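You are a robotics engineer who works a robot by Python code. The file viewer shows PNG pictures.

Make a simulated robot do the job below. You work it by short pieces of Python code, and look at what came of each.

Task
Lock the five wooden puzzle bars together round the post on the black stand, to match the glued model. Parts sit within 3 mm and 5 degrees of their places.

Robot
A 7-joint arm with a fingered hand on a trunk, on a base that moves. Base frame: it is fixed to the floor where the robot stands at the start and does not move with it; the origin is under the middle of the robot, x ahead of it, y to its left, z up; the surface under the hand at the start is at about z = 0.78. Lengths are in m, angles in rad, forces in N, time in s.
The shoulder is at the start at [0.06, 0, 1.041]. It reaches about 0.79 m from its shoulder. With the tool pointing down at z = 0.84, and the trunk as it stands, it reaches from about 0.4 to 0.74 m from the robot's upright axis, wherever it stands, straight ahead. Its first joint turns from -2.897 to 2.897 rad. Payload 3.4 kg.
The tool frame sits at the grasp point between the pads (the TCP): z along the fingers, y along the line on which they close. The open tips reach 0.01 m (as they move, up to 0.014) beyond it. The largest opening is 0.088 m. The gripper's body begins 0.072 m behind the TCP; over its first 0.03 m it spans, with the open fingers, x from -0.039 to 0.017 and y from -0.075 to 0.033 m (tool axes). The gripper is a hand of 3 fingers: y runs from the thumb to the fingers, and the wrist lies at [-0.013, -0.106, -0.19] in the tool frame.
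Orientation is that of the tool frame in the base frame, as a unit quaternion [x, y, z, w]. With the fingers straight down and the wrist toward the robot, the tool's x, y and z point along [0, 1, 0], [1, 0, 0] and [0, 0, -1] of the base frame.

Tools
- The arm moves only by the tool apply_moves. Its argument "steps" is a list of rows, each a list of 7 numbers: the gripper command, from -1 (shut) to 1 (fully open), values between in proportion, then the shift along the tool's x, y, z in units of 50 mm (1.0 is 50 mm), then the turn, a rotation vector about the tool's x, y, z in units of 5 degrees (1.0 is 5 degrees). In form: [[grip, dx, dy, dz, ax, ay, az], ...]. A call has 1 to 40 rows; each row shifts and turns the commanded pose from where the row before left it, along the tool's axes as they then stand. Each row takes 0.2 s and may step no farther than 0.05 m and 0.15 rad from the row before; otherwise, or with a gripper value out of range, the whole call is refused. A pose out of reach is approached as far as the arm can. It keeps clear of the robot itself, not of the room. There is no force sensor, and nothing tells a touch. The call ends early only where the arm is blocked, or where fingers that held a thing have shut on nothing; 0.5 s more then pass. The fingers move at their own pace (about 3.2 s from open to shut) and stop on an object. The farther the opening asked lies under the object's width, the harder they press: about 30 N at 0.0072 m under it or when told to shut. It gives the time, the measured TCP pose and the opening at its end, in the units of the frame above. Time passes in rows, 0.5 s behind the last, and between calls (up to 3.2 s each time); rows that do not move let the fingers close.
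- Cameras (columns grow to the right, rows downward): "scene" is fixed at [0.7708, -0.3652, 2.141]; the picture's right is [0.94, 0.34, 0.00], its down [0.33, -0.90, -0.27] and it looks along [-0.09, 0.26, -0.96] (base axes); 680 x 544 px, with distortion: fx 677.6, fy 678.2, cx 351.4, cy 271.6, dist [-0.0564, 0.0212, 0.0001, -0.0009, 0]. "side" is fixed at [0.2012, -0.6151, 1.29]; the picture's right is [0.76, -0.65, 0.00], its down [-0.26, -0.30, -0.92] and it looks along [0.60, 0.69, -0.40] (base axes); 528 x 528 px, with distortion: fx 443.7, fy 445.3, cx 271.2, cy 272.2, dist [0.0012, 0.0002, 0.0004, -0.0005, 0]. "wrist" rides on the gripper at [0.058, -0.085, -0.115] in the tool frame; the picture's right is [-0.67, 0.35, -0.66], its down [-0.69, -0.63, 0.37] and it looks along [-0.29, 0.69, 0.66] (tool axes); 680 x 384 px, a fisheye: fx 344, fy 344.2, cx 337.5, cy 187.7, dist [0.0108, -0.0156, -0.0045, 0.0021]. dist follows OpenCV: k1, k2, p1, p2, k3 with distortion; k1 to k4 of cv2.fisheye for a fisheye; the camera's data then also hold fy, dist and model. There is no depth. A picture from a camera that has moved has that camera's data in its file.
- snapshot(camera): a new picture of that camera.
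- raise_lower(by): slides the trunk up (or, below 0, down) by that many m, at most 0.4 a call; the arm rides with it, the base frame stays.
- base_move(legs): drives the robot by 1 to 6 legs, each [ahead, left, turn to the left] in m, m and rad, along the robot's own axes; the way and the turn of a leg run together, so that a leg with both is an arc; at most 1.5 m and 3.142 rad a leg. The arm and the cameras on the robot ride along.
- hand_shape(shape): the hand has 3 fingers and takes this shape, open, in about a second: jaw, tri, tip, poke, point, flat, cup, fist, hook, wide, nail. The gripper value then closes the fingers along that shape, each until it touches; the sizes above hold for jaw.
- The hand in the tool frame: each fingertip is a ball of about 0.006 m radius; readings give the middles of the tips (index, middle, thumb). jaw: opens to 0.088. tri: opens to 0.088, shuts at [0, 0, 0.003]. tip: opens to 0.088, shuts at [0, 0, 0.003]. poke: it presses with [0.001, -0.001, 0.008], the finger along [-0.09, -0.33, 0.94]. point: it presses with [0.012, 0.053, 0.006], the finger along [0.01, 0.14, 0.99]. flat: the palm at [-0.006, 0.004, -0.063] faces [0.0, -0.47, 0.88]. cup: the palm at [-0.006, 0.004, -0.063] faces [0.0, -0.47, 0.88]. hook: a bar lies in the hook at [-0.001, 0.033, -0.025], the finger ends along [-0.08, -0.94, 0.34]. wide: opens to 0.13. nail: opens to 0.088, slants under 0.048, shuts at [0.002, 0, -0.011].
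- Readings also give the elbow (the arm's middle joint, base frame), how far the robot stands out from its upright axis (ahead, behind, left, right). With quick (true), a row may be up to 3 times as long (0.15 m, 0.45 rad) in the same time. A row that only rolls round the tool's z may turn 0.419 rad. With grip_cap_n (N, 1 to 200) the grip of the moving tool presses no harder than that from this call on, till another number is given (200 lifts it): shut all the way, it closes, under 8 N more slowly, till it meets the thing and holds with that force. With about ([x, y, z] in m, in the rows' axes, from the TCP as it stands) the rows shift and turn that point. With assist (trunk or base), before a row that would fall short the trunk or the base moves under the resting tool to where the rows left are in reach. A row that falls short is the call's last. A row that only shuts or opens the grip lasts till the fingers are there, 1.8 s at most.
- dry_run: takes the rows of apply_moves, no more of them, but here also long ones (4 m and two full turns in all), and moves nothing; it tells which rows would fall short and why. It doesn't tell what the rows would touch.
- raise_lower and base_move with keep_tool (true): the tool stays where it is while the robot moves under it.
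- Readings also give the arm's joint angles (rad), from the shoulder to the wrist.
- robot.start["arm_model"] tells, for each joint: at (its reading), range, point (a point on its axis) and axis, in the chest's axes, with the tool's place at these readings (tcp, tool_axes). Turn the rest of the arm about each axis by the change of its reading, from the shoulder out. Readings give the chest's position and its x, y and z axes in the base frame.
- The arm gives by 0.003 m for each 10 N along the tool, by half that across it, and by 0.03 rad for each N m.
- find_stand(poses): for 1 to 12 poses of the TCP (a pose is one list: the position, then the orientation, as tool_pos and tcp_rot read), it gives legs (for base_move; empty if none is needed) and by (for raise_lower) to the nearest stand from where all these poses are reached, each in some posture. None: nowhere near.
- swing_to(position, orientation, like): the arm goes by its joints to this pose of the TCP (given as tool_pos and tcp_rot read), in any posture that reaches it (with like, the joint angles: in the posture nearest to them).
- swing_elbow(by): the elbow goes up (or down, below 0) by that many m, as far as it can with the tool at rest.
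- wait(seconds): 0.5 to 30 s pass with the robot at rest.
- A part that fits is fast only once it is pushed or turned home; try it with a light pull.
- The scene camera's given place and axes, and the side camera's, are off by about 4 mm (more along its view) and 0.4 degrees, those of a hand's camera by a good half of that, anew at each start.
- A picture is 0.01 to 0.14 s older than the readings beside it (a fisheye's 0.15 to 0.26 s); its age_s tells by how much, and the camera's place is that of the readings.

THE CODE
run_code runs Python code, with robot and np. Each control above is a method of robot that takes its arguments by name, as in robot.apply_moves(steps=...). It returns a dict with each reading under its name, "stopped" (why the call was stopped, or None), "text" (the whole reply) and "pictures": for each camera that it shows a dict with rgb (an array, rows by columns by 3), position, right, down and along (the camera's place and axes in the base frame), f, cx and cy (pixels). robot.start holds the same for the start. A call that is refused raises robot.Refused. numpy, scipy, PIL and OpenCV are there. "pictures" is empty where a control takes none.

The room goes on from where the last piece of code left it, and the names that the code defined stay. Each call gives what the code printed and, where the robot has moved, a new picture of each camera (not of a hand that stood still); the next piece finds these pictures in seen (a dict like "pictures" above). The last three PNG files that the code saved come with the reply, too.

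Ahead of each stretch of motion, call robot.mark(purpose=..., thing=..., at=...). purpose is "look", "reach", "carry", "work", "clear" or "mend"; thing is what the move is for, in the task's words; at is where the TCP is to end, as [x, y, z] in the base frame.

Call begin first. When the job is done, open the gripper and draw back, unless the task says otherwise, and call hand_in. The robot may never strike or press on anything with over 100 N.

Request:
begin()

```text
The code runs in /workdir/runs/start0.
t: 0.0
tool_pos: [0.4253, 0.1895, 1.1159]
tcp_rot: [0.707, 0.707, -0.001, 0.0]
finger_gap: 0.0877
shape: jaw
fingertips: [[0.0052, 0.0494, 0.0028], [-0.0087, 0.0506, 0.0032], [0.0, -0.0499, 0.0013]]
joint angles: [-0.536, -0.126, 0.054, 1.798, -0.415, 0.953, 0.744]
elbow: [0.0597, 0.0002, 1.3042]
trunk travel left (down, up): [-0.514, 0.076]
robot x, y, heading: [-0.0012, -0.002, 0.002]
stands out: [0.489, 0.245, 0.266, 0.236]
chest position: [-0.0011, 0.0005, 1.0404]
chest axes: [[1.0, 0.0, 0.0006], [0.0, 1.0, -0.0008], [-0.0006, 0.0008, 1.0]]
at 0 s; pictures: scene, wrist, side
```

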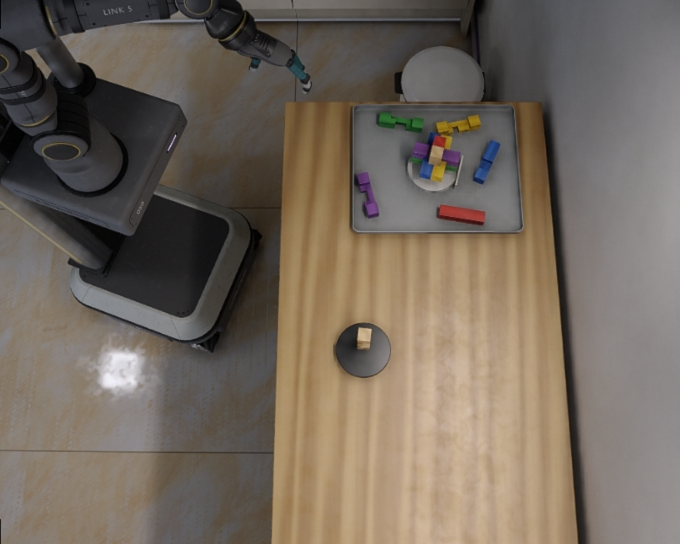

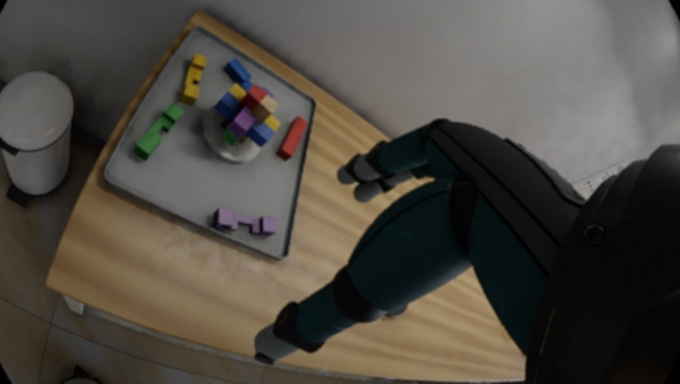

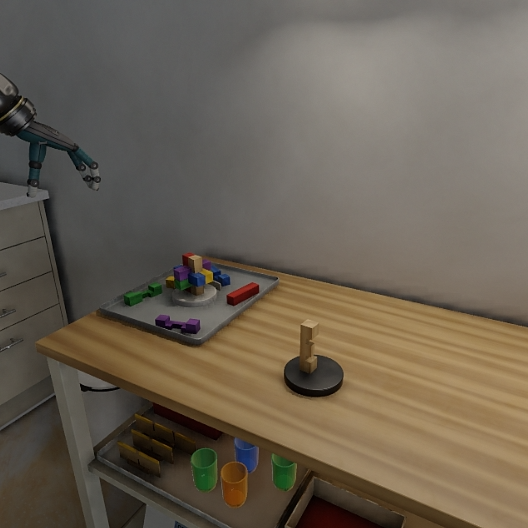

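```python
import numpy as np, cv2, json
from PIL import Image
s=robot.start
print(s.keys())
for k,v in s.items():
    if k not in('pictures','text'): print(k,v)
for c,p in s['pictures'].items():
    print(c,{k:(v if k!='rgb' else v.shape) for k,v in p.items()})
def crop(img,x0,y0,x1,y1,sc,name):
    im=Image.fromarray(img[y0:y1,x0:x1]).resize(((x1-x0)*sc,(y1-y0)*sc),Image.BICUBIC); im.save(name)
P=s['pictures']
crop(P['scene']['rgb'],340,95,530,240,6,'a.png')
crop(P['side']['rgb'],95,240,290,350,6,'b.png')
crop(P['wrist']['rgb'],100,30,330,270,5,'c.png')
```

```text
dict_keys(['stopped', 'text', 't', 'tool_pos', 'tcp_rot', 'finger_gap', 'shape', 'fingertips', 'joint angles', 'elbow', 'trunk travel left (down, up)', 'robot x, y, heading', 'stands out', 'chest position', 'chest axes', 'pictures', 'arm_model'])
stopped None
t 0.0
tool_pos [0.4253, 0.1895, 1.1159]
tcp_rot [0.707, 0.707, -0.001, 0.0]
finger_gap 0.0877
shape jaw
fingertips [[0.0052, 0.0494, 0.0028], [-0.0087, 0.0506, 0.0032], [0.0, -0.0499, 0.0013]]
joint angles [-0.536, -0.126, 0.054, 1.798, -0.415, 0.953, 0.744]
elbow [0.0597, 0.0002, 1.3042]
trunk travel left (down, up) [-0.514, 0.076]
robot x, y, heading [-0.0012, -0.002, 0.002]
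stands out [0.489, 0.245, 0.266, 0.236]
chest position [-0.0011, 0.0005, 1.0404]
chest axes [[1.0, 0.0, 0.0006], [0.0, 1.0, -0.0008], [-0.0006, 0.0008, 1.0]]
arm_model {'at': [-0.53494, -0.12636, 0.05428, 1.79804, -0.41486, 0.95365, 0.74334], 'range': [[-2.86234, 2.86234], [-1.46608, 2.05949], [-2.56563, 2.56563], [0.03491, 2.56563], [-2.86234, 2.86234], [-2.00713, 2.00713], [-3.00197, 3.00197]], 'point': [[0.0605, -0.0007, -0.1532], [0.0606, -0.0008, 0.0003], [0.0522, -0.0059, 0.0778], [0.0607, 0.0012, 0.2629], [0.1458, 0.0581, 0.287], [0.3206, 0.1747, 0.2657], [0.3627, 0.1748, 0.2097]], 'axis': [[-0.0006, 0.0008, -1.0], [-0.5098, 0.8603, 0.0009], [-0.1079, -0.065, 0.992], [-0.5553, 0.8316, -0.0059], [0.8277, 0.552, -0.1009], [-0.5407, 0.7365, -0.4064], [0.6013, 0.0006, -0.799]], 'slides': [False, False, False, False, False, False, False], 'tcp': [0.4264, 0.1876, 0.0758], 'tool_axes': [[-0.0001, 1.0, 0.0007], [1.0, 0.0001, -0.0006], [-0.0006, 0.0007, -1.0]]}
scene {'position': array([ 0.7708, -0.3652,  2.141 ]), 'right': array([0.9399, 0.3413, 0.    ]), 'down': array([ 0.3284, -0.9042, -0.2731]), 'along': array([-0.0932,  0.2567, -0.962 ]), 'f': 677.6, 'cx': 351.4, 'cy': 271.6, 'fy': 678.2, 'dist': array([-0.0564,  0.0212,  0.0001, -0.0009,  0.    ]), 'model': 'radial', 'age_s': 0.079, 'rgb': (544, 680, 3)}
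wrist {'position': array([0.339 , 0.2475, 1.2308]), 'right': array([ 0.3501, -0.6691,  0.6555]), 'down': array([-0.628 , -0.6869, -0.3657]), 'along': array([ 0.695 , -0.2836, -0.6607]), 'f': 344.0, 'cx': 337.5, 'cy': 187.7, 'fy': 344.2, 'dist': array([ 0.0108, -0.0156, -0.0045,  0.0021]), 'model': 'fisheye', 'age_s': 0.225, 'rgb': (384, 680, 3)}
side {'position': array([ 0.2012, -0.6151,  1.29  ]), 'right': array([ 0.7558, -0.6548,  0.    ]), 'down': array([-0.2596, -0.2996, -0.9181]), 'along': array([ 0.6011,  0.6939, -0.3964]), 'f': 443.7, 'cx': 271.2, 'cy': 272.2, 'fy': 445.3, 'dist': array([ 0.0012,  0.0002,  0.0004, -0.0005,  0.    ]), 'model': 'radial', 'age_s': 0.099, 'rgb': (528, 528, 3)}
at 0 s; pictures: a.png, b.png, c.png
```

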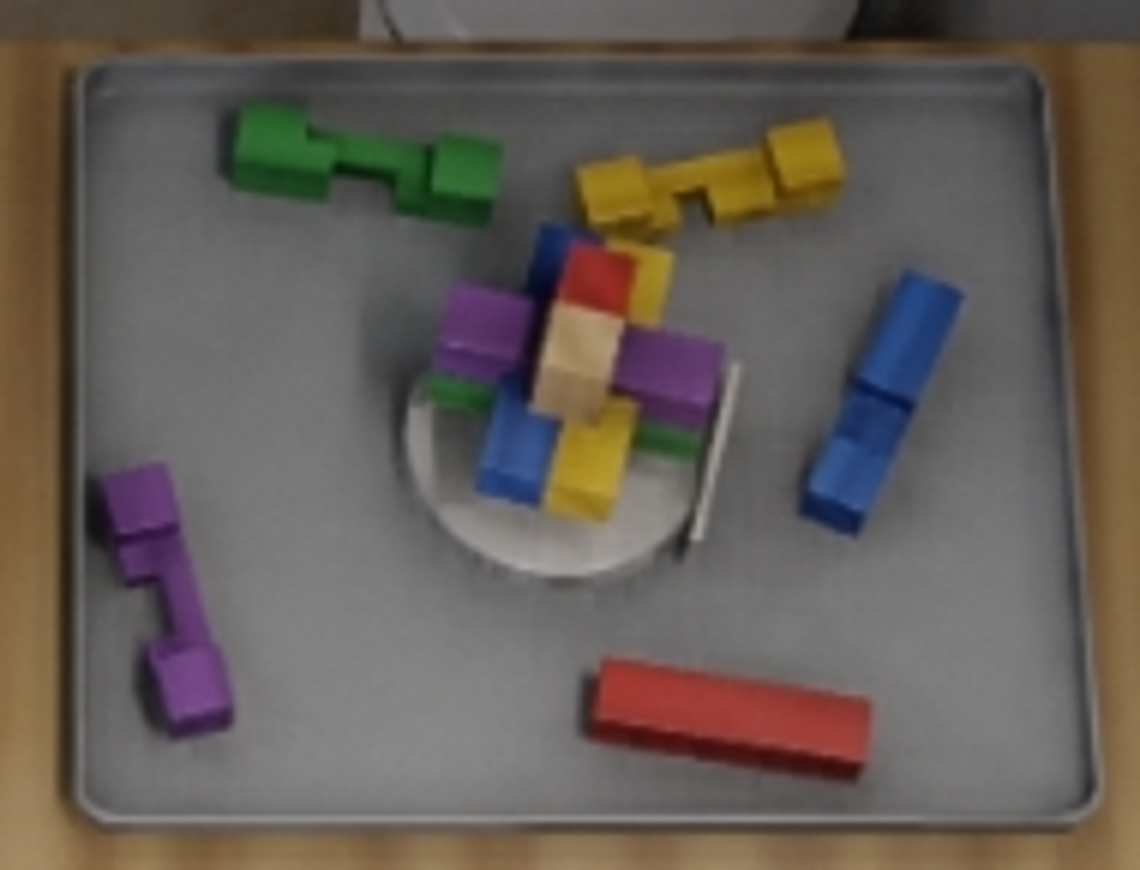

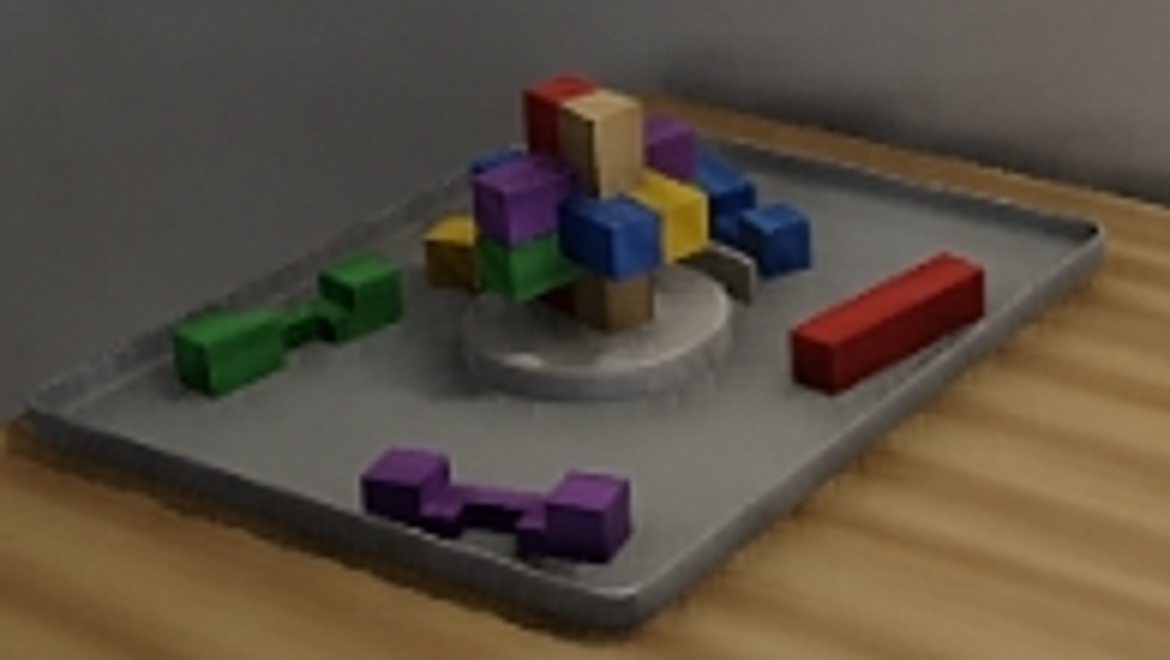

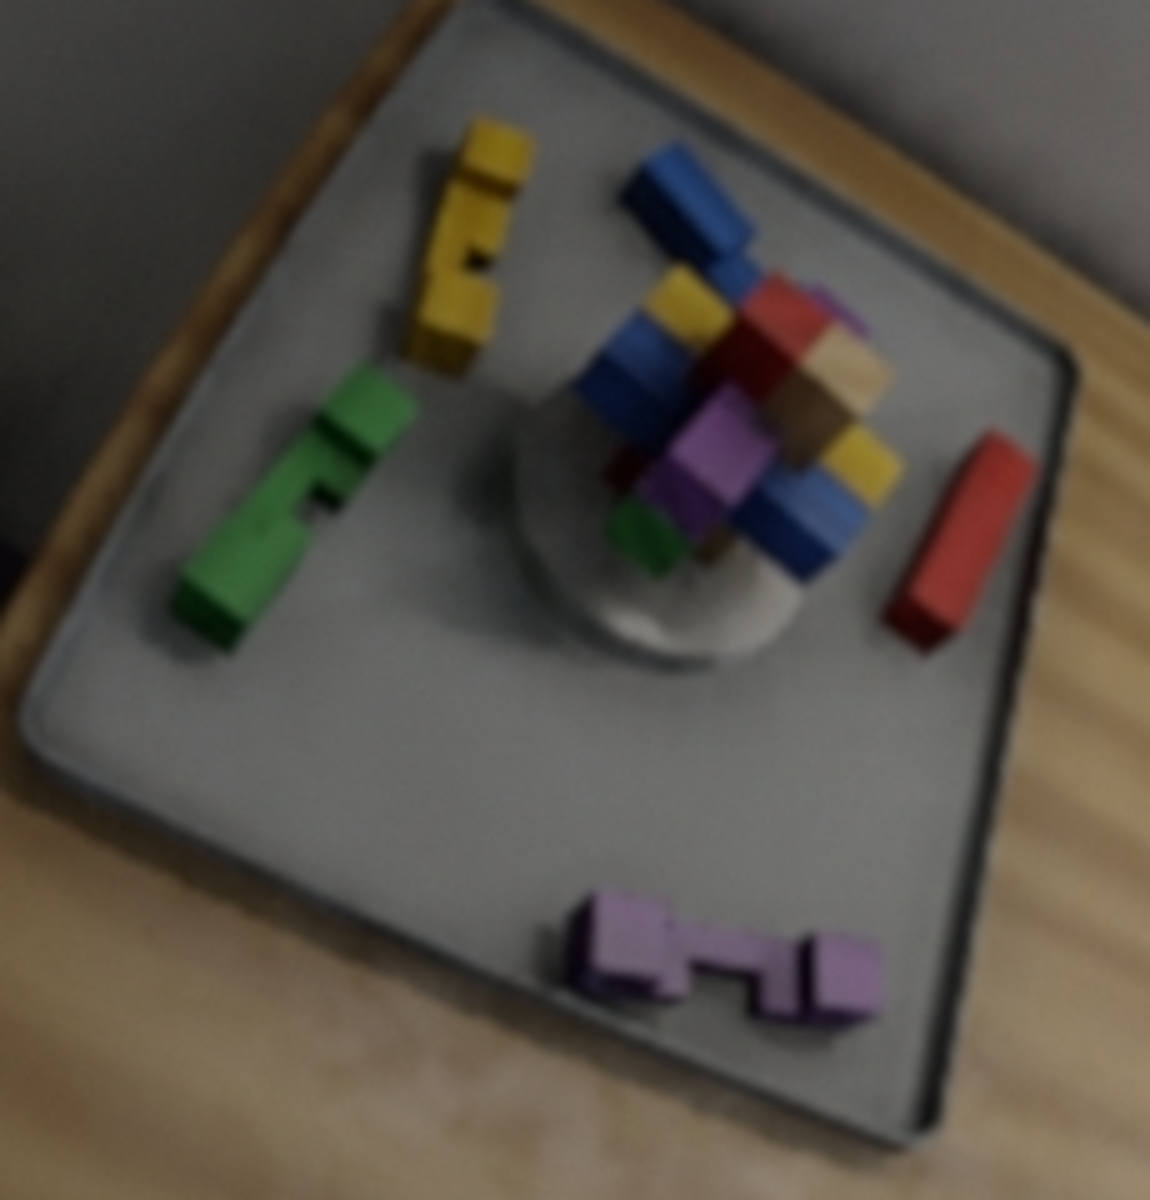

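```python
import time
def snap(c,n=1):
    ps=[robot.snapshot(camera=c)['pictures'][c] for i in range(n)]
    p=dict(ps[-1]); p['rgb']=np.mean([q['rgb'].astype(np.float32) for q in ps],axis=0); 
    return p,ps
t=time.time()
S0,ps=snap('scene',6); print(np.abs(ps[0]['rgb'].astype(int)-ps[1]['rgb']).mean(),time.time()-t)
D0,ps=snap('side',6); print(np.abs(ps[0]['rgb'].astype(int)-ps[1]['rgb']).mean())
W0,ps=snap('wrist',6); print(np.abs(ps[0]['rgb'].astype(int)-ps[1]['rgb']).mean(),time.time()-t)
def crop(img,x0,y0,x1,y1,sc,name=None,gain=1.0,gamma=1.0):
    a=np.clip((img[y0:y1,x0:x1].astype(np.float32)/255*gain),0,1)**gamma*255
    im=cv2.resize(a,None,fx=sc,fy=sc,interpolation=cv2.INTER_CUBIC).clip(0,255).astype(np.uint8)
    if name: Image.fromarray(im).save(name)
    return im
crop(S0['rgb'],325,315,400,385,12,'a.png')
crop(D0['rgb'],275,310,355,400,12,'b.png',1.5)
crop(D0['rgb'],115,245,245,340,10,'c.png',1.6,0.8)
```

```text
0.8659845371972318 2.3943405151367188
0.8009414696204469
7.185018382352941 6.077205181121826
at 0 s; pictures: a.png, b.png, c.png
```

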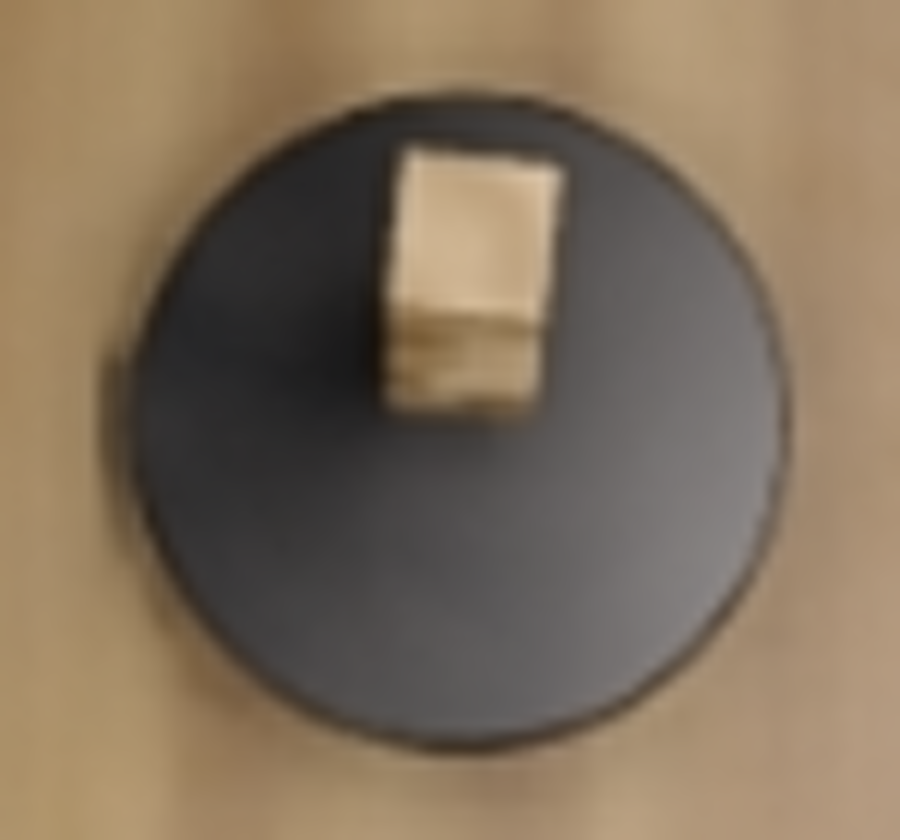

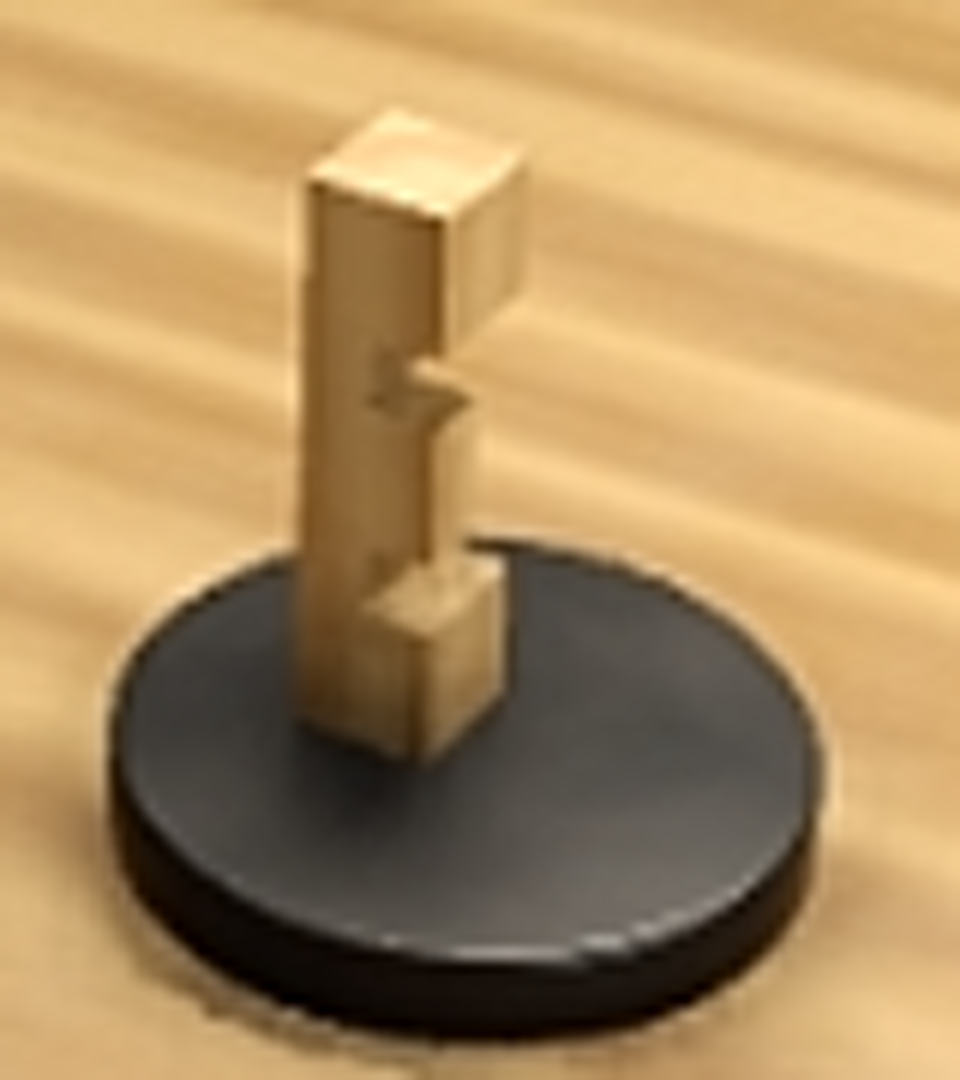

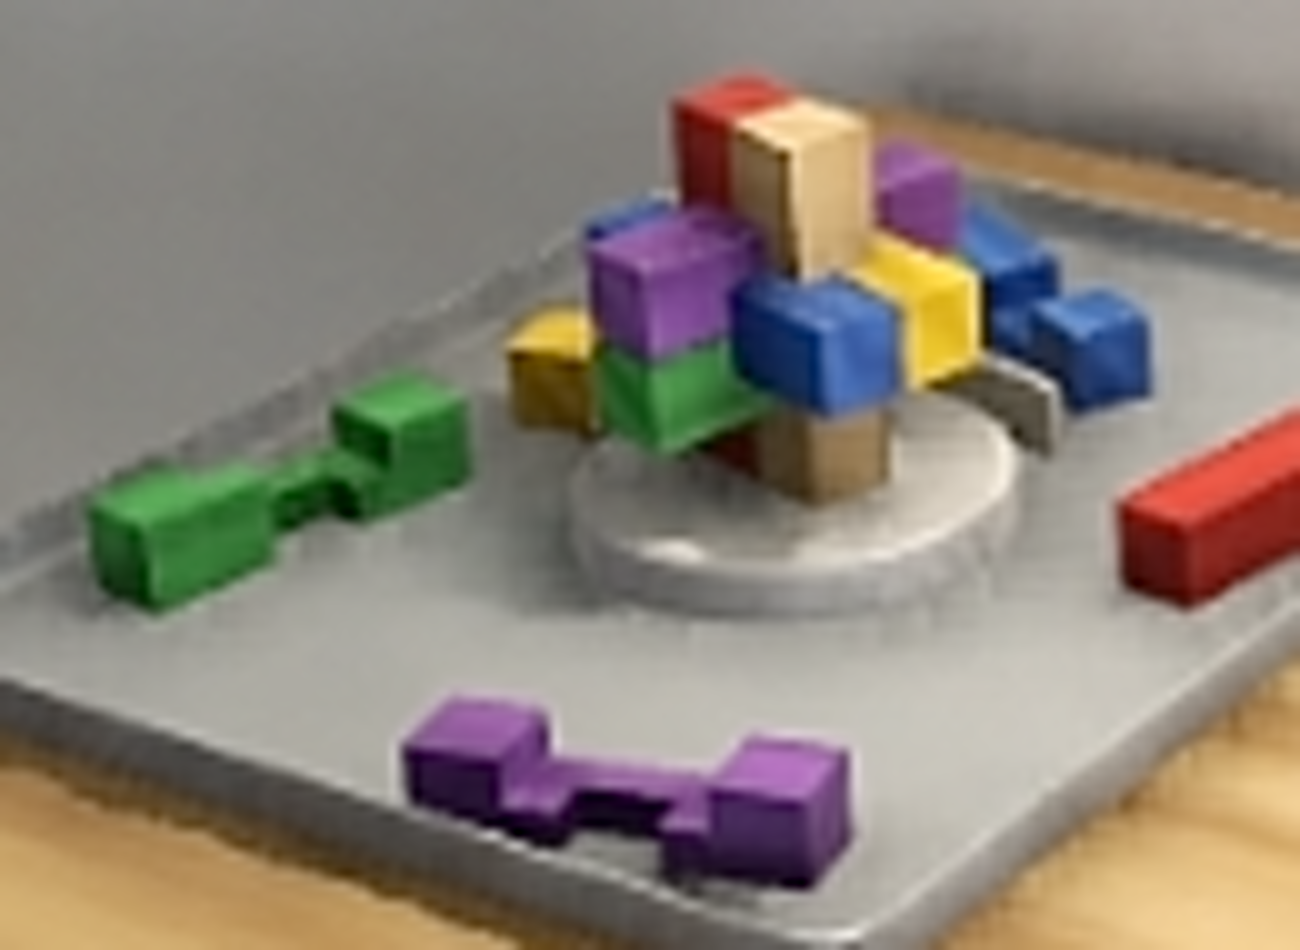

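```python
from scipy.spatial.transform import Rotation as Rot
from scipy.optimize import least_squares, minimize
def camR(p):
    R=np.array([p['right'],p['down'],p['along']],float)
    U,_,Vt=np.linalg.svd(R); return U@Vt
def proj(p,X):
    X=np.asarray(X,float); sh=X.shape[:-1]; X=X.reshape(-1,3)
    c=(X-p['position'])@camR(p).T
    d=p['dist']
    if p['model']=='fisheye':
        r=np.hypot(c[:,0],c[:,1]); th=np.arctan2(r,c[:,2])
        td=th*(1+d[0]*th**2+d[1]*th**4+d[2]*th**6+d[3]*th**8)
        x=c[:,0]/np.maximum(r,1e-12)*td; y=c[:,1]/np.maximum(r,1e-12)*td
    else:
        a=c[:,0]/c[:,2]; b=c[:,1]/c[:,2]; r2=a*a+b*b
        k=1+d[0]*r2+d[1]*r2**2+d[4]*r2**3
        x=a*k+2*d[2]*a*b+d[3]*(r2+2*a*a); y=b*k+d[2]*(r2+2*b*b)+2*d[3]*a*b
    return np.stack([p['f']*x+p['cx'],p['fy']*y+p['cy']],-1).reshape(*sh,2)
def ray(p,uv):
    uv=np.asarray(uv,float); sh=uv.shape[:-1]; uv=uv.reshape(-1,2)
    x=(uv[:,0]-p['cx'])/p['f']; y=(uv[:,1]-p['cy'])/p['fy']; d=p['dist']
    if p['model']=='fisheye':
        td=np.hypot(x,y); th=td.copy()
        for i in range(12): th=td/(1+d[0]*th**2+d[1]*th**4+d[2]*th**6+d[3]*th**8)
        v=np.stack([np.sin(th)*x/np.maximum(td,1e-12),np.sin(th)*y/np.maximum(td,1e-12),np.cos(th)],-1)
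    else:
        a,b=x.copy(),y.copy()
        for i in range(12):
            r2=a*a+b*b;k=1+d[0]*r2+d[1]*r2**2+d[4]*r2**3
            a,b=(x-2*d[2]*a*b-d[3]*(r2+2*a*a))/k,(y-d[2]*(r2+2*b*b)-2*d[3]*a*b)/k
        v=np.stack([a,b,np.ones_like(a)],-1); v/=np.linalg.norm(v,axis=1,keepdims=True)
    return (v@camR(p)).reshape(*sh,3)
def onz(p,uv,z):
    r=ray(p,uv); t=(z-p['position'][2])/r[...,2]
    return p['position']+r*t[...,None]
def tri(obs):
    A=np.zeros((3,3));b=np.zeros(3)
    for p,uv in obs:
        r=ray(p,uv); M=np.eye(3)-np.outer(r,r); A+=M; b+=M@p['position']
    X=np.linalg.solve(A,b)
    return X,[np.round(proj(p,X)-uv,1) for p,uv in obs]
np.set_printoptions(precision=4,suppress=True,linewidth=160)
def z2p(x0,y0,sc,u,v): return np.array([x0+(u+.5)/sc-.5,y0+(v+.5)/sc-.5])
sc_=[(402,146),(566,160),(550,318),(388,305)]
sd_=[(310,178),(395,108),(530,148),(447,218)]
pts=[]
for a,b in zip(sc_,sd_):
    X,e=tri([(S0,z2p(325,315,12,*a)),(D0,z2p(275,310,12,*b))]); print(X,e); pts.append(X)
pts=np.array(pts); print(np.linalg.norm(pts-np.roll(pts,1,0),axis=1))
# red top
sc_=[(603,657),(872,697),(865,755),(594,714)]
sd_=[(792,330),(945,252),(985,265),(832,347)]
pts=[]
for a,b in zip(sc_,sd_):
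    X,e=tri([(S0,z2p(340,95,6,*a)),(D0,z2p(95,240,6,*b))]); print(X,e); pts.append(X)
pts=np.array(pts); print(np.linalg.norm(pts-np.roll(pts,1,0),axis=1))
crop(S0['rgb'],370,105,490,145,12,'a.png',1.3,0.9)
crop(W0['rgb'],125,45,275,170,9,'b.png',1.5,0.8)
im1=crop(S0['rgb'],465,135,510,190,14,None,1.5,0.8);im2=crop(S0['rgb'],345,168,390,223,14,None,1.5,0.8)
Image.fromarray(np.hstack([im1,im2])).save('c.png')
print([q['rgb'].mean() for q in ps])
```

```text
[ 0.6966 -0.1261  0.8882] [array([-0.3, -1. ]), array([1.1, 0.3])]
[ 0.7215 -0.1194  0.8881] [array([-0.3, -1. ]), array([1.1, 0.3])]
[ 0.7271 -0.1434  0.8891] [array([-0.4, -1.4]), array([1.5, 0.4])]
[ 0.7026 -0.15    0.8894] [array([-0.5, -1.5]), array([1.6, 0.4])]
[0.0246 0.0258 0.0246 0.0254]
[0.7643 0.1975 0.8046] [array([-0.8, -1.6]), array([1.5, 0.4])]
[0.8584 0.2151 0.8056] [array([-0.6, -1.4]), array([1.2, 0.3])]
[0.8626 0.1932 0.8059] [array([-0.6, -1.3]), array([1.1, 0.3])]
[0.7683 0.1761 0.8038] [array([-0.7, -1.4]), array([1.3, 0.3])]
[0.0219 0.0957 0.0224 0.0959]
[np.float64(69.96858915441176), np.float64(77.13867698120914), np.float64(72.46938827614379), np.float64(84.33123851102941), np.float64(71.5214128880719), np.float64(73.81309104370915)]
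at 0 s; pictures: a.png, b.png, c.png
```

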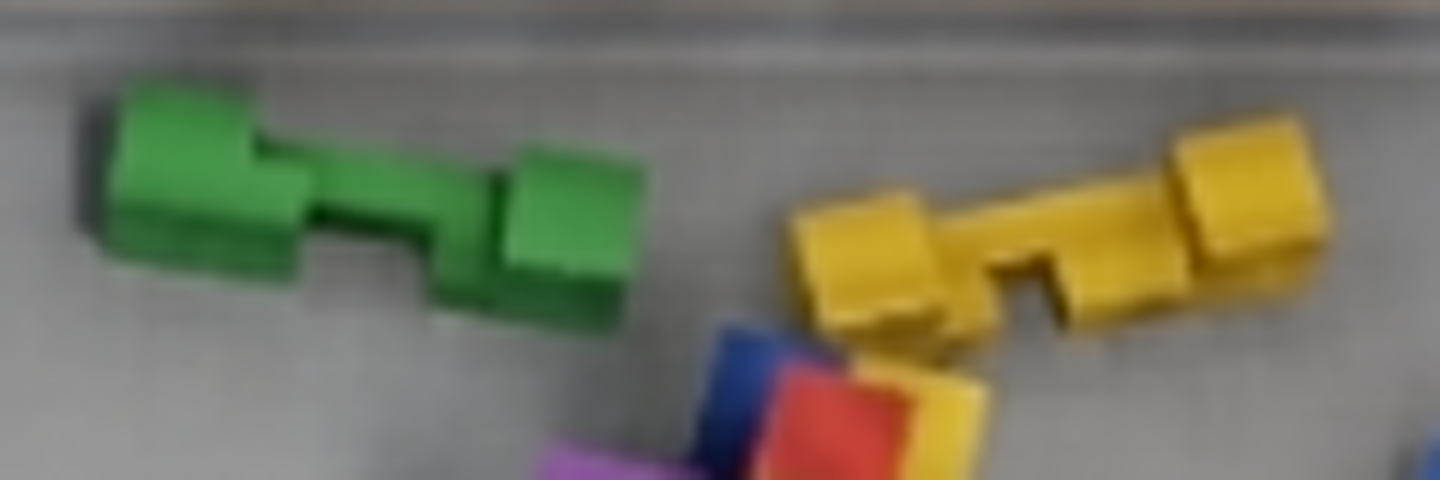

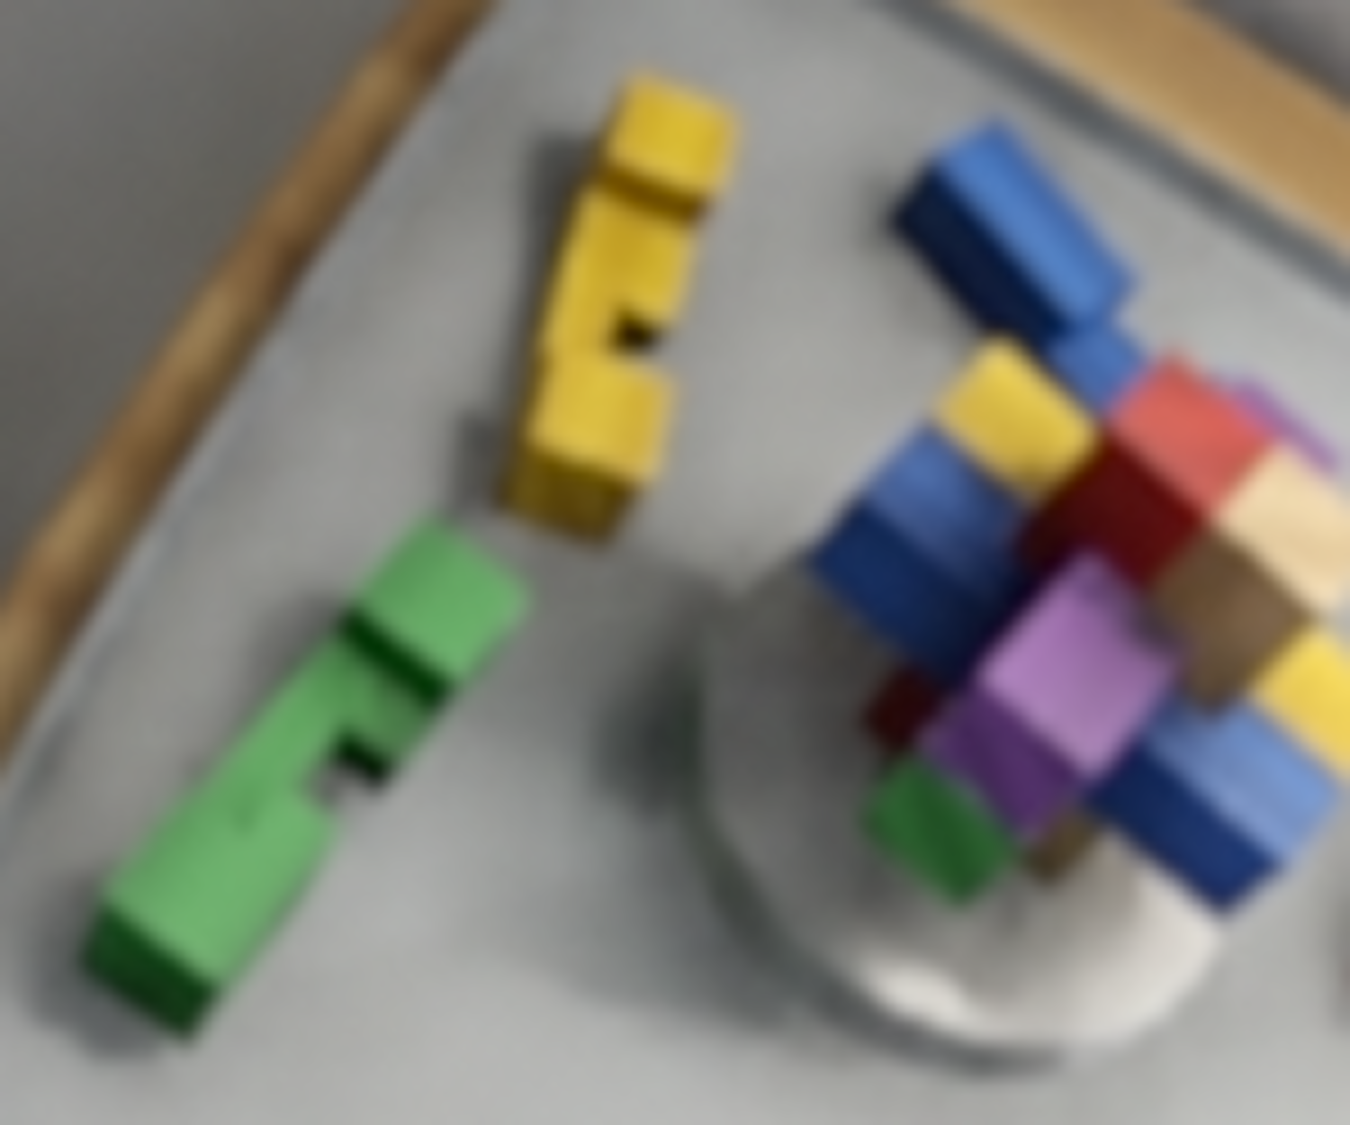

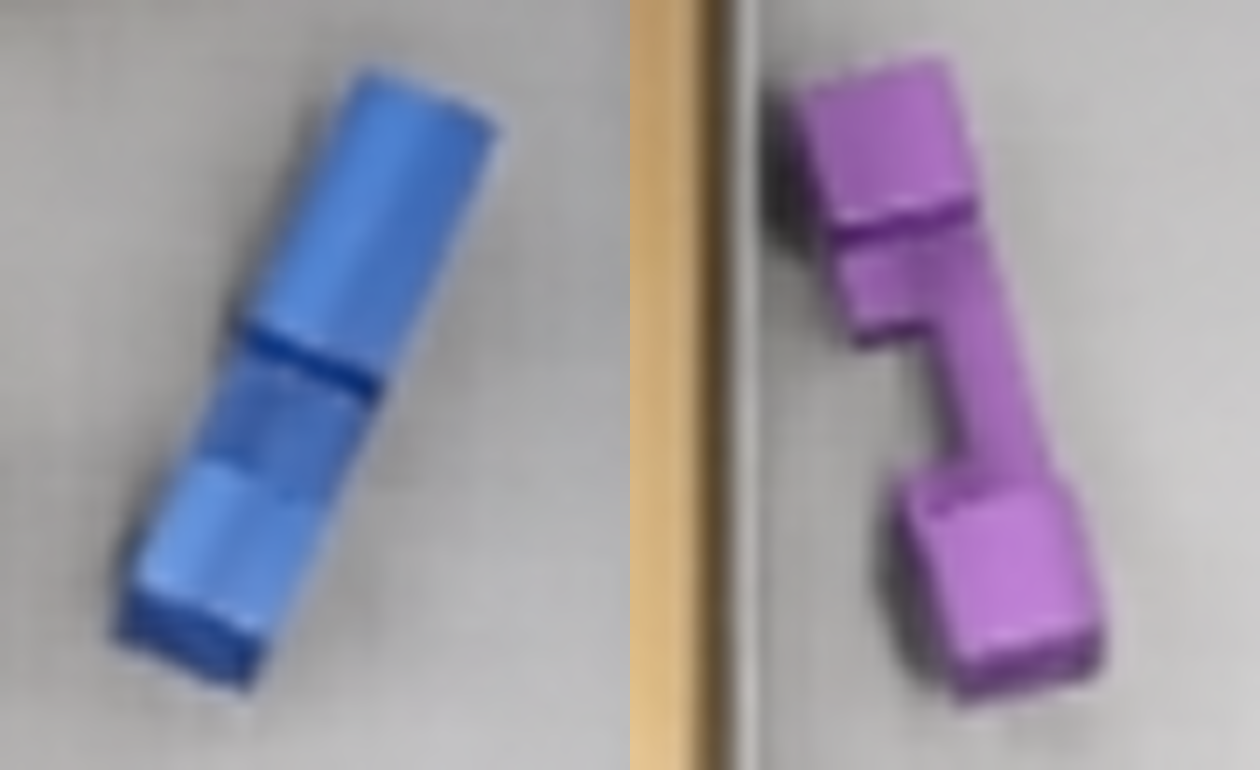

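```python
for n,uv,z in [('table FL',(285,102),.78),('table F bottom',(272,543),.78),('table BL',(542,102),.78),('table B bottom',(577,543),.78),
 ('tray',(352,104),.795),('tray',(515,104),.795),('tray',(524,232),.795),('tray',(352,233),.795),
 ('model top',(437,146),.895),('cabinet',(100,26),0),('cabinet',(460,22),0),('bin',(443,80),.3),
 ('base FR',(207,343),.25),('base FL',(255,222),.25),('base BR',(68,295),.25),('wheel',(213,351),.05),('wheel',(261,236),.05),
 ('trunk FR',(131,226),.8),('trunk FL',(182,107),.8),('trunk BR',(3,180),.8)]:
    X=onz(S0,np.array(uv,float),z); print(n,X, 'u,v',X[:2]@[.94,.341],X[:2]@[-.341,.94])
print(tri([(S0,np.array([285,102.])),(D0,np.array([37,343.])),(W0,np.array([46,284.]))]))
crop(S0['rgb'],0,0,340,370,3,'a.png',1.5,0.8)
crop(D0['rgb'],0,60,130,210,8,'b.png',1.8,0.8)
crop(D0['rgb'],0,280,420,528,3,'c.png',1.8,0.8)
```

```text
table FL [0.3625 0.3205 0.78  ] u,v 0.4500226954075167 0.17768925467970628
table F bottom [ 0.6799 -0.554   0.78  ] u,v 0.4502155723275041 -0.7525950600057069
table BL [0.909 0.521 0.78 ] u,v 1.0321540585955238 0.1798003858338186
table B bottom [ 1.2249 -0.3589  0.78  ] u,v 1.0290046110415711 -0.7550990431850892
tray [0.5093 0.3592 0.795 ] u,v 0.6011949041216442 0.16393734758409412
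tray [0.8517 0.4851 0.795 ] u,v 0.9659869229447418 0.16557566397106968
tray [0.953  0.1998 0.795 ] u,v 0.9639344807449827 -0.1371761131487624
tray [0.6128 0.0735 0.795 ] u,v 0.601141875109493 -0.13988757001998706
model top [0.7229 0.2746 0.895 ] u,v 0.7731426093908411 0.01166595425995425
cabinet [-0.6378  0.7785  0.    ] u,v -0.3340520809973176 0.9492475791085261
cabinet [0.614  1.2465 0.    ] u,v 1.002246111108741 0.9622787582435913
bin [0.6487 0.8007 0.3   ] u,v 0.8828415352625819 0.5313911567942317
base FR [ 0.2758 -0.1966  0.25  ] u,v 0.19222697579536485 -0.27888839161238266
base FL [0.2667 0.1854 0.25  ] u,v 0.31393910500946354 0.08336197369938204
base BR [-0.16  -0.207  0.25 ] u,v -0.22095595538035692 -0.14000000081627792
wheel [ 0.251  -0.1955  0.05  ] u,v 0.16926352011237936 -0.2693699822307791
wheel [0.2502 0.2055 0.05  ] u,v 0.3052123769238959 0.10784980129067014
trunk FR [ 0.17   -0.0721  0.8   ] u,v 0.13522327787594865 -0.12573025466847604
trunk FL [0.1571 0.2215 0.8   ] u,v 0.22316910744798057 0.15465574361775833
trunk BR [-0.1399 -0.0712  0.8   ] u,v -0.15580661985688704 -0.019235575785400496
(array([0.3547, 0.32  , 0.7769]), [array([-3.2, -0.1]), array([0.8, 0.6]), array([ 0.7, -5.4])])
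at 0 s; pictures: a.png, b.png, c.png
```

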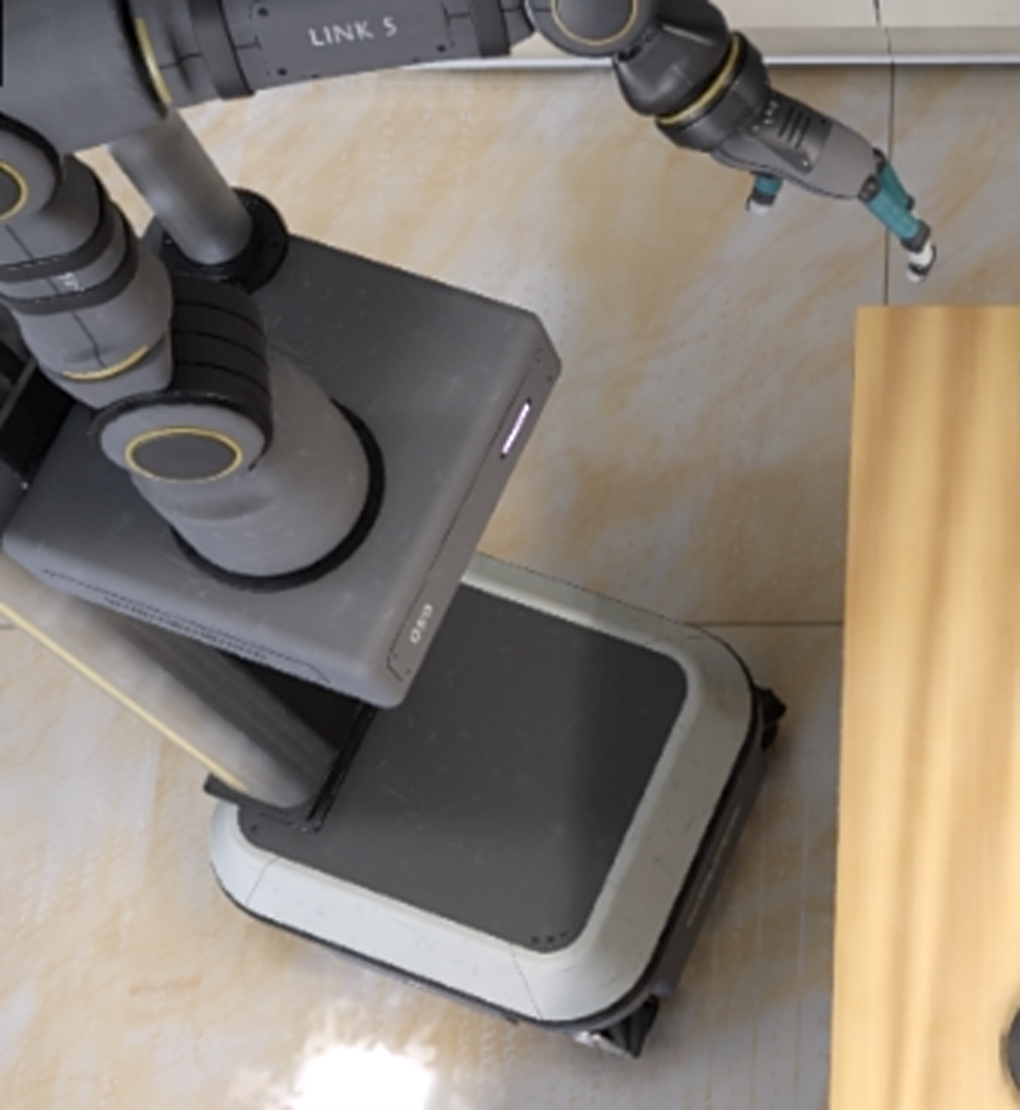

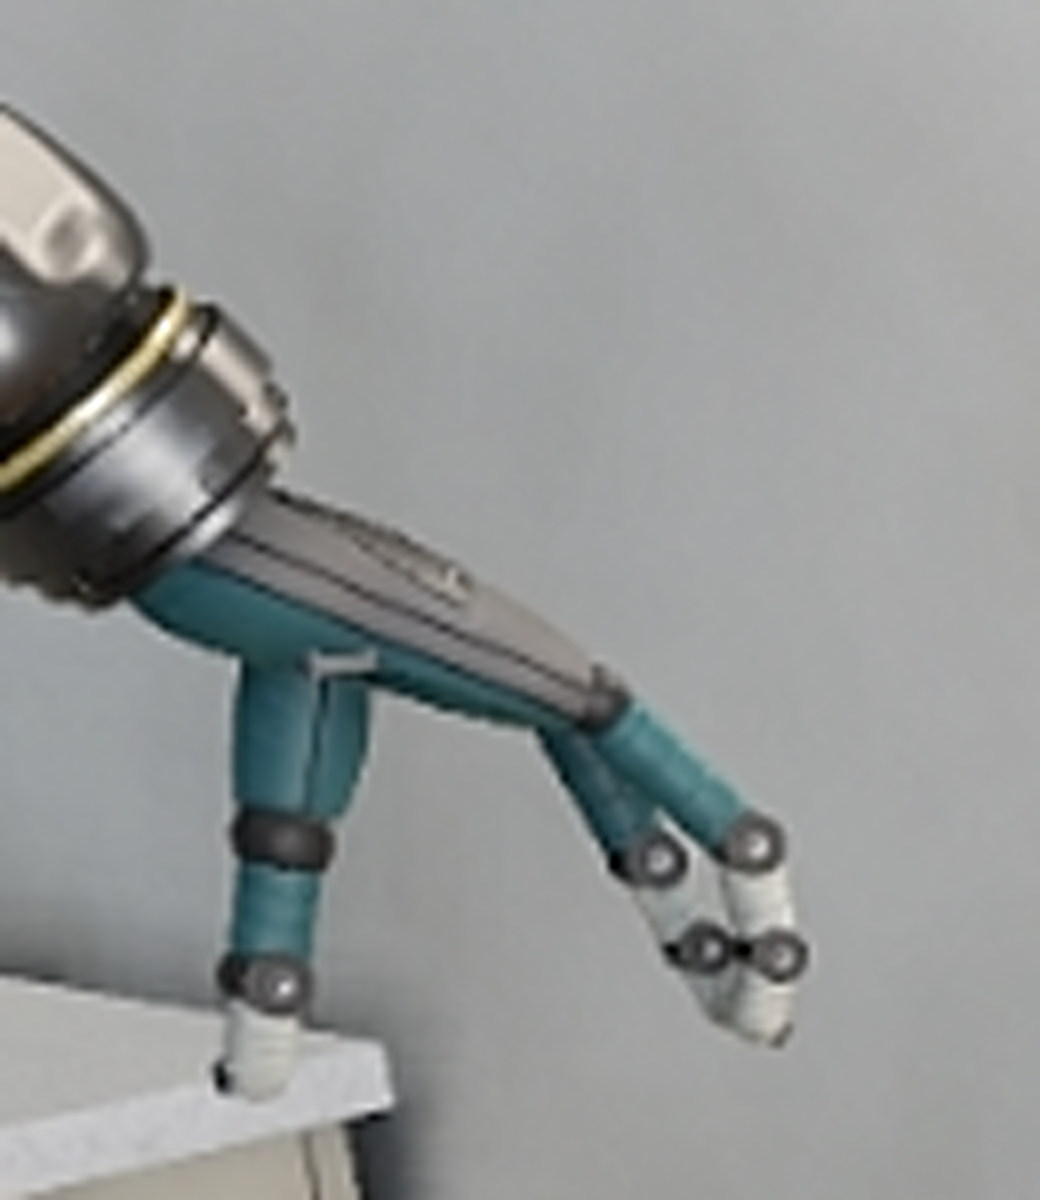

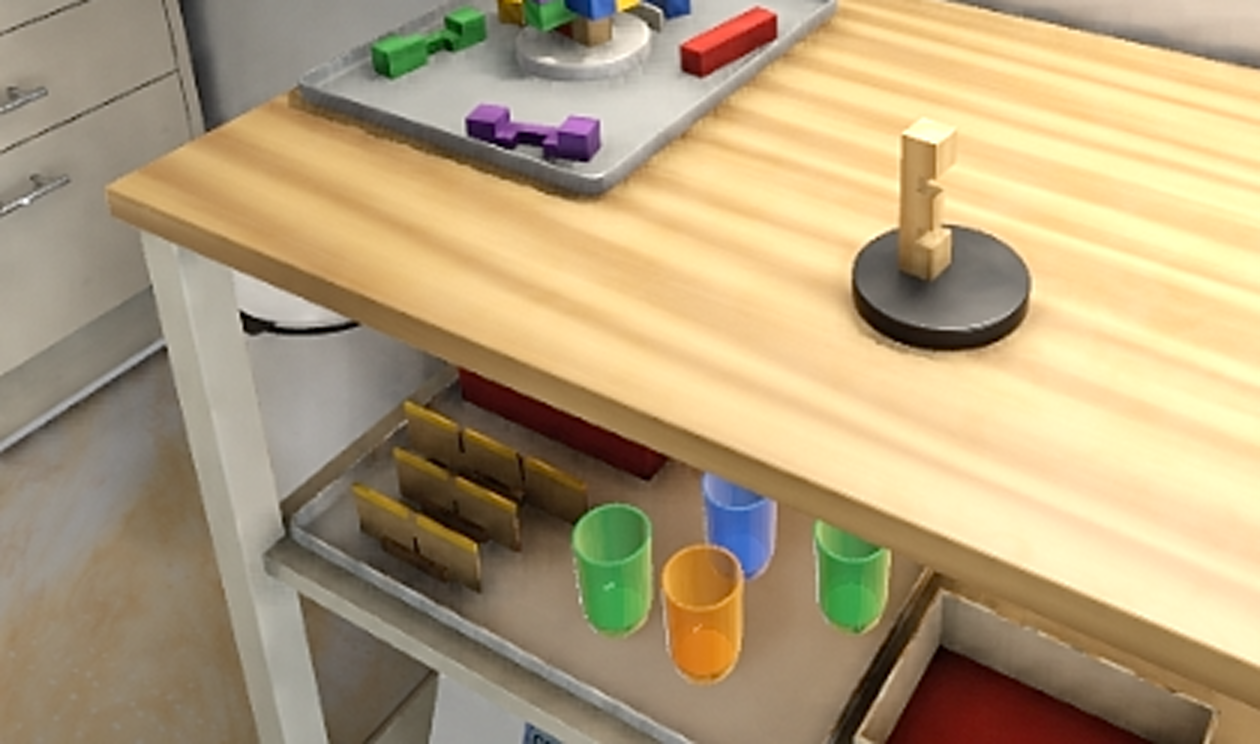

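```python
import itertools
U=0.012
def bar(rem):
    V=np.ones((8,2,2),bool)
    for r in rem: V[r]=False
    return V
top=[(a,b,1) for a in range(2,6) for b in range(2)]
VOX={'red':bar([]),
 'green':bar([t for t in top if t!=(2,0,1)]+[(3,0,0),(4,0,0)]),
 'yellow':bar(top+[(3,0,0)]),
 'purple':bar(top+[(3,0,0),(4,0,0)]),
 'blue':bar([(a,b,1) for a in(2,3) for b in(0,1)]),
 # post: a=Z,b=-X... 
}
# assembly poses: columns a,b,c in assembly axes, centre in units
X_,Y_,Z_=np.eye(3)
ASM={'green':(np.c_[X_,Y_,Z_],[0,0,-1]),'yellow':(np.c_[Y_,Z_,X_],[-1,0,0]),'blue':(np.c_[Y_,-Z_,-X_],[1,0,0]),
     'purple':(np.c_[-X_,Y_,-Z_],[0,0,1]),'red':(np.c_[Z_,X_,Y_],[0,-1,0]),'post':(np.c_[Z_,-X_,-Y_],[0,1,0])}
VOX['post']=bar([(2,0,1),(2,1,1),(5,0,1),(5,1,1),(3,0,0),(3,0,1),(4,0,0),(4,0,1)])
def cells(n,off=(0,0,0)):
    R,t=ASM[n]; idx=np.argwhere(VOX[n])+.5-[4,1,1]
    return set(map(tuple,np.floor(idx@R.T+t+off).astype(int)))
for n in ASM: assert np.linalg.det(ASM[n][0])>0
print('overlaps',[(a,b,len(cells(a)&cells(b))) for a,b in itertools.combinations(ASM,2) if cells(a)&cells(b)],sum((~v).sum() for v in VOX.values()))
def maxboxes(V):
    B=[]
    rs=[[(i,j) for i in range(n) for j in range(i+1,n+1)] for n in V.shape]
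    for r in itertools.product(*rs):
        if V[r[0][0]:r[0][1],r[1][0]:r[1][1],r[2][0]:r[2][1]].all(): B.append(np.array(r).T)
    M=[b for b in B if not any((o[0]<=b[0]).all() and (o[1]>=b[1]).all() and (o!=b).any() for o in B)]
    return (np.array(M)-np.array(V.shape)/2)
def edges(V):
    Pd=np.pad(V,1);E=[]
    for k in range(3):
        i,j=(k+1)%3,(k+2)%3
        for s in range(V.shape[k]):
            for a in range(V.shape[i]+1):
                for b in range(V.shape[j]+1):
                    q={}
                    for da in(0,1):
                        for db in (0,1):
                            ix=[0,0,0];ix[k]=s+1;ix[i]=a+da;ix[j]=b+db;q[(2*da-1,2*db-1)]=Pd[tuple(ix)]
                    n=sum(q.values())
                    ds=[]
                    if n==1: ds=[(d,1) for d in q if q[d]]
                    elif n==3: ds=[((-d[0],-d[1]),0) for d in q if not q[d]]
                    elif n==2 and q[(1,1)]==q[(-1,-1)]: ds=[(d,1) for d in q if q[d]]
                    for d,cv in ds:
                        p0=np.zeros(3);p0[k]=s;p0[i]=a;p0[j]=b;o=np.zeros(3);o[i],o[j]=d
                        E.append((p0-np.array(V.shape)/2,np.eye(3)[k],o,cv))
    return E
BOX={n:maxboxes(v) for n,v in VOX.items()}; EDG={n:edges(v) for n,v in VOX.items()}
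CL=0.0005
def T_(R,t):
    T=np.eye(4);T[:3,:3]=R;T[:3,3]=t;return T
def app(T,X): return np.asarray(X)@T[:3,:3].T+T[:3,3]
def Rz(a): return Rot.from_euler('z',a).as_matrix()
def Ry(a): return Rot.from_euler('y',a).as_matrix()
def Rx(a): return Rot.from_euler('x',a).as_matrix()
inv=np.linalg.inv; rad=np.radians; deg=np.degrees
def TA(n,off=(0,0,0)): return T_(ASM[n][0],np.array(ASM[n][1])*U+off)
def samples(n,ts):
    L=[];D=[];O=[];C=[]
    for p0,d,o,cv in EDG[n]:
        for t in ts: L.append(p0+d*t);D.append(d);O.append(o);C.append(cv)
    return np.array(L),np.array(D),np.array(O),np.array(C)
def visible(cam,X,objs,eps=0.0002):
    vis=np.ones(len(X),bool)
    for n,T in objs:
        Ti=inv(T);o=app(Ti,cam);d=app(Ti,X)-o; d[np.abs(d)<1e-9]=1e-9
        for b in BOX[n]:
            lo=b[0]*U+CL+eps;hi=b[1]*U-CL-eps
            t1=(lo-o)/d;t2=(hi-o)/d
            tn=np.minimum(t1,t2).max(1);tf=np.maximum(t1,t2).min(1)
            vis&=~((tn<tf)&(tn<1)&(tf>0))
    return vis
def overlay(p,objs,box=None,sc=6,name=None,gain=1.4,occ=[],pts=None,pad=10):
    allp=[]
    for n,T in objs:
        L,D,O,C=samples(n,np.linspace(.08,.92,6)); X=app(T,L*U+O*CL)
        allp.append(proj(p,X[visible(p['position'],X,objs+occ)]))
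    allp=np.vstack(allp); H,W=p['rgb'].shape[:2]
    if box is None:
        box=(max(0,int(allp[:,0].min()-pad)),max(0,int(allp[:,1].min()-pad)),min(W,int(allp[:,0].max()+pad)),min(H,int(allp[:,1].max()+pad)))
    if sc>50: sc=max(1,int(sc/max(box[2]-box[0],box[3]-box[1])))
    im=crop(p['rgb'],*box,sc,None,gain,0.8).copy()
    for q in (allp-box[:2]+.5)*sc-.5: cv2.circle(im,(int(round(q[0])),int(round(q[1]))),1,(255,255,255),-1)
    if pts is not None:
        for q in (np.asarray(pts)-box[:2]+.5)*sc-.5: cv2.circle(im,(int(round(q[0])),int(round(q[1]))),2,(255,0,0),-1)
    if name: Image.fromarray(im).save(name)
    return im
def flat(x,y,z,yaw): return T_(Rz(yaw),[x,y,z])
def init(a0,a1):
    A=onz(S0,a0,.805);B=onz(S0,a1,.805);d=B-A;print(np.linalg.norm(d));return [*((A+B)/2)[:2],np.arctan2(d[1],d[0])]
PO={'green':init(z2p(370,105,12,118,138),z2p(370,105,12,642,220)),
 'yellow':init(z2p(370,105,12,803,272),z2p(370,105,12,1318,175)),
 'blue':init(z2p(465,135,14,200,608),z2p(465,135,14,430,92)),
 'purple':init(z2p(345,168,14,875-630,73),z2p(345,168,14,1035-630,640)),
 'red':init(z2p(340,95,6,598,685),z2p(340,95,6,869,726))}
print(PO)
TASM=flat(0.715,-0.1465,0.841,rad(14.5)); TMOD=flat(0.7229,0.2746,0.845,rad(190))
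objs=[(n,flat(v[0],v[1],.794,v[2])) for n,v in PO.items()]+[(n,TMOD@TA(n)) for n in ASM]
overlay(S0,objs,sc=7,name='a.png');overlay(D0,objs,sc=7,name='b.png');overlay(W0,objs,sc=5,name='c.png')
print(W0['position'],P['wrist']['position'])
```

```text
overlaps [] 40
0.09705845681991528
0.09759901218513276
0.09625506446772927
0.09536837207200238
0.09599877479750198
{'green': [np.float64(0.6257202406727539), np.float64(0.3549498149179273), np.float64(0.17741198675573677)], 'yellow': [np.float64(0.7458411074642743), np.float64(0.3894038729545851), np.float64(0.5568437511110118)], 'blue': [np.float64(0.8310318120546696), np.float64(0.328065176439927), np.float64(1.4817503727738208)], 'purple': [np.float64(0.6146180553809142), np.float64(0.1662760286154163), np.float64(-0.9724566800195478)], 'red': [np.float64(0.8156552729553274), np.float64(0.1929686956831475), np.float64(0.1896854712822515)]}
[0.339  0.2475 1.2308] [0.339  0.2475 1.2308]
at 0 s; pictures: a.png, b.png, c.png
```

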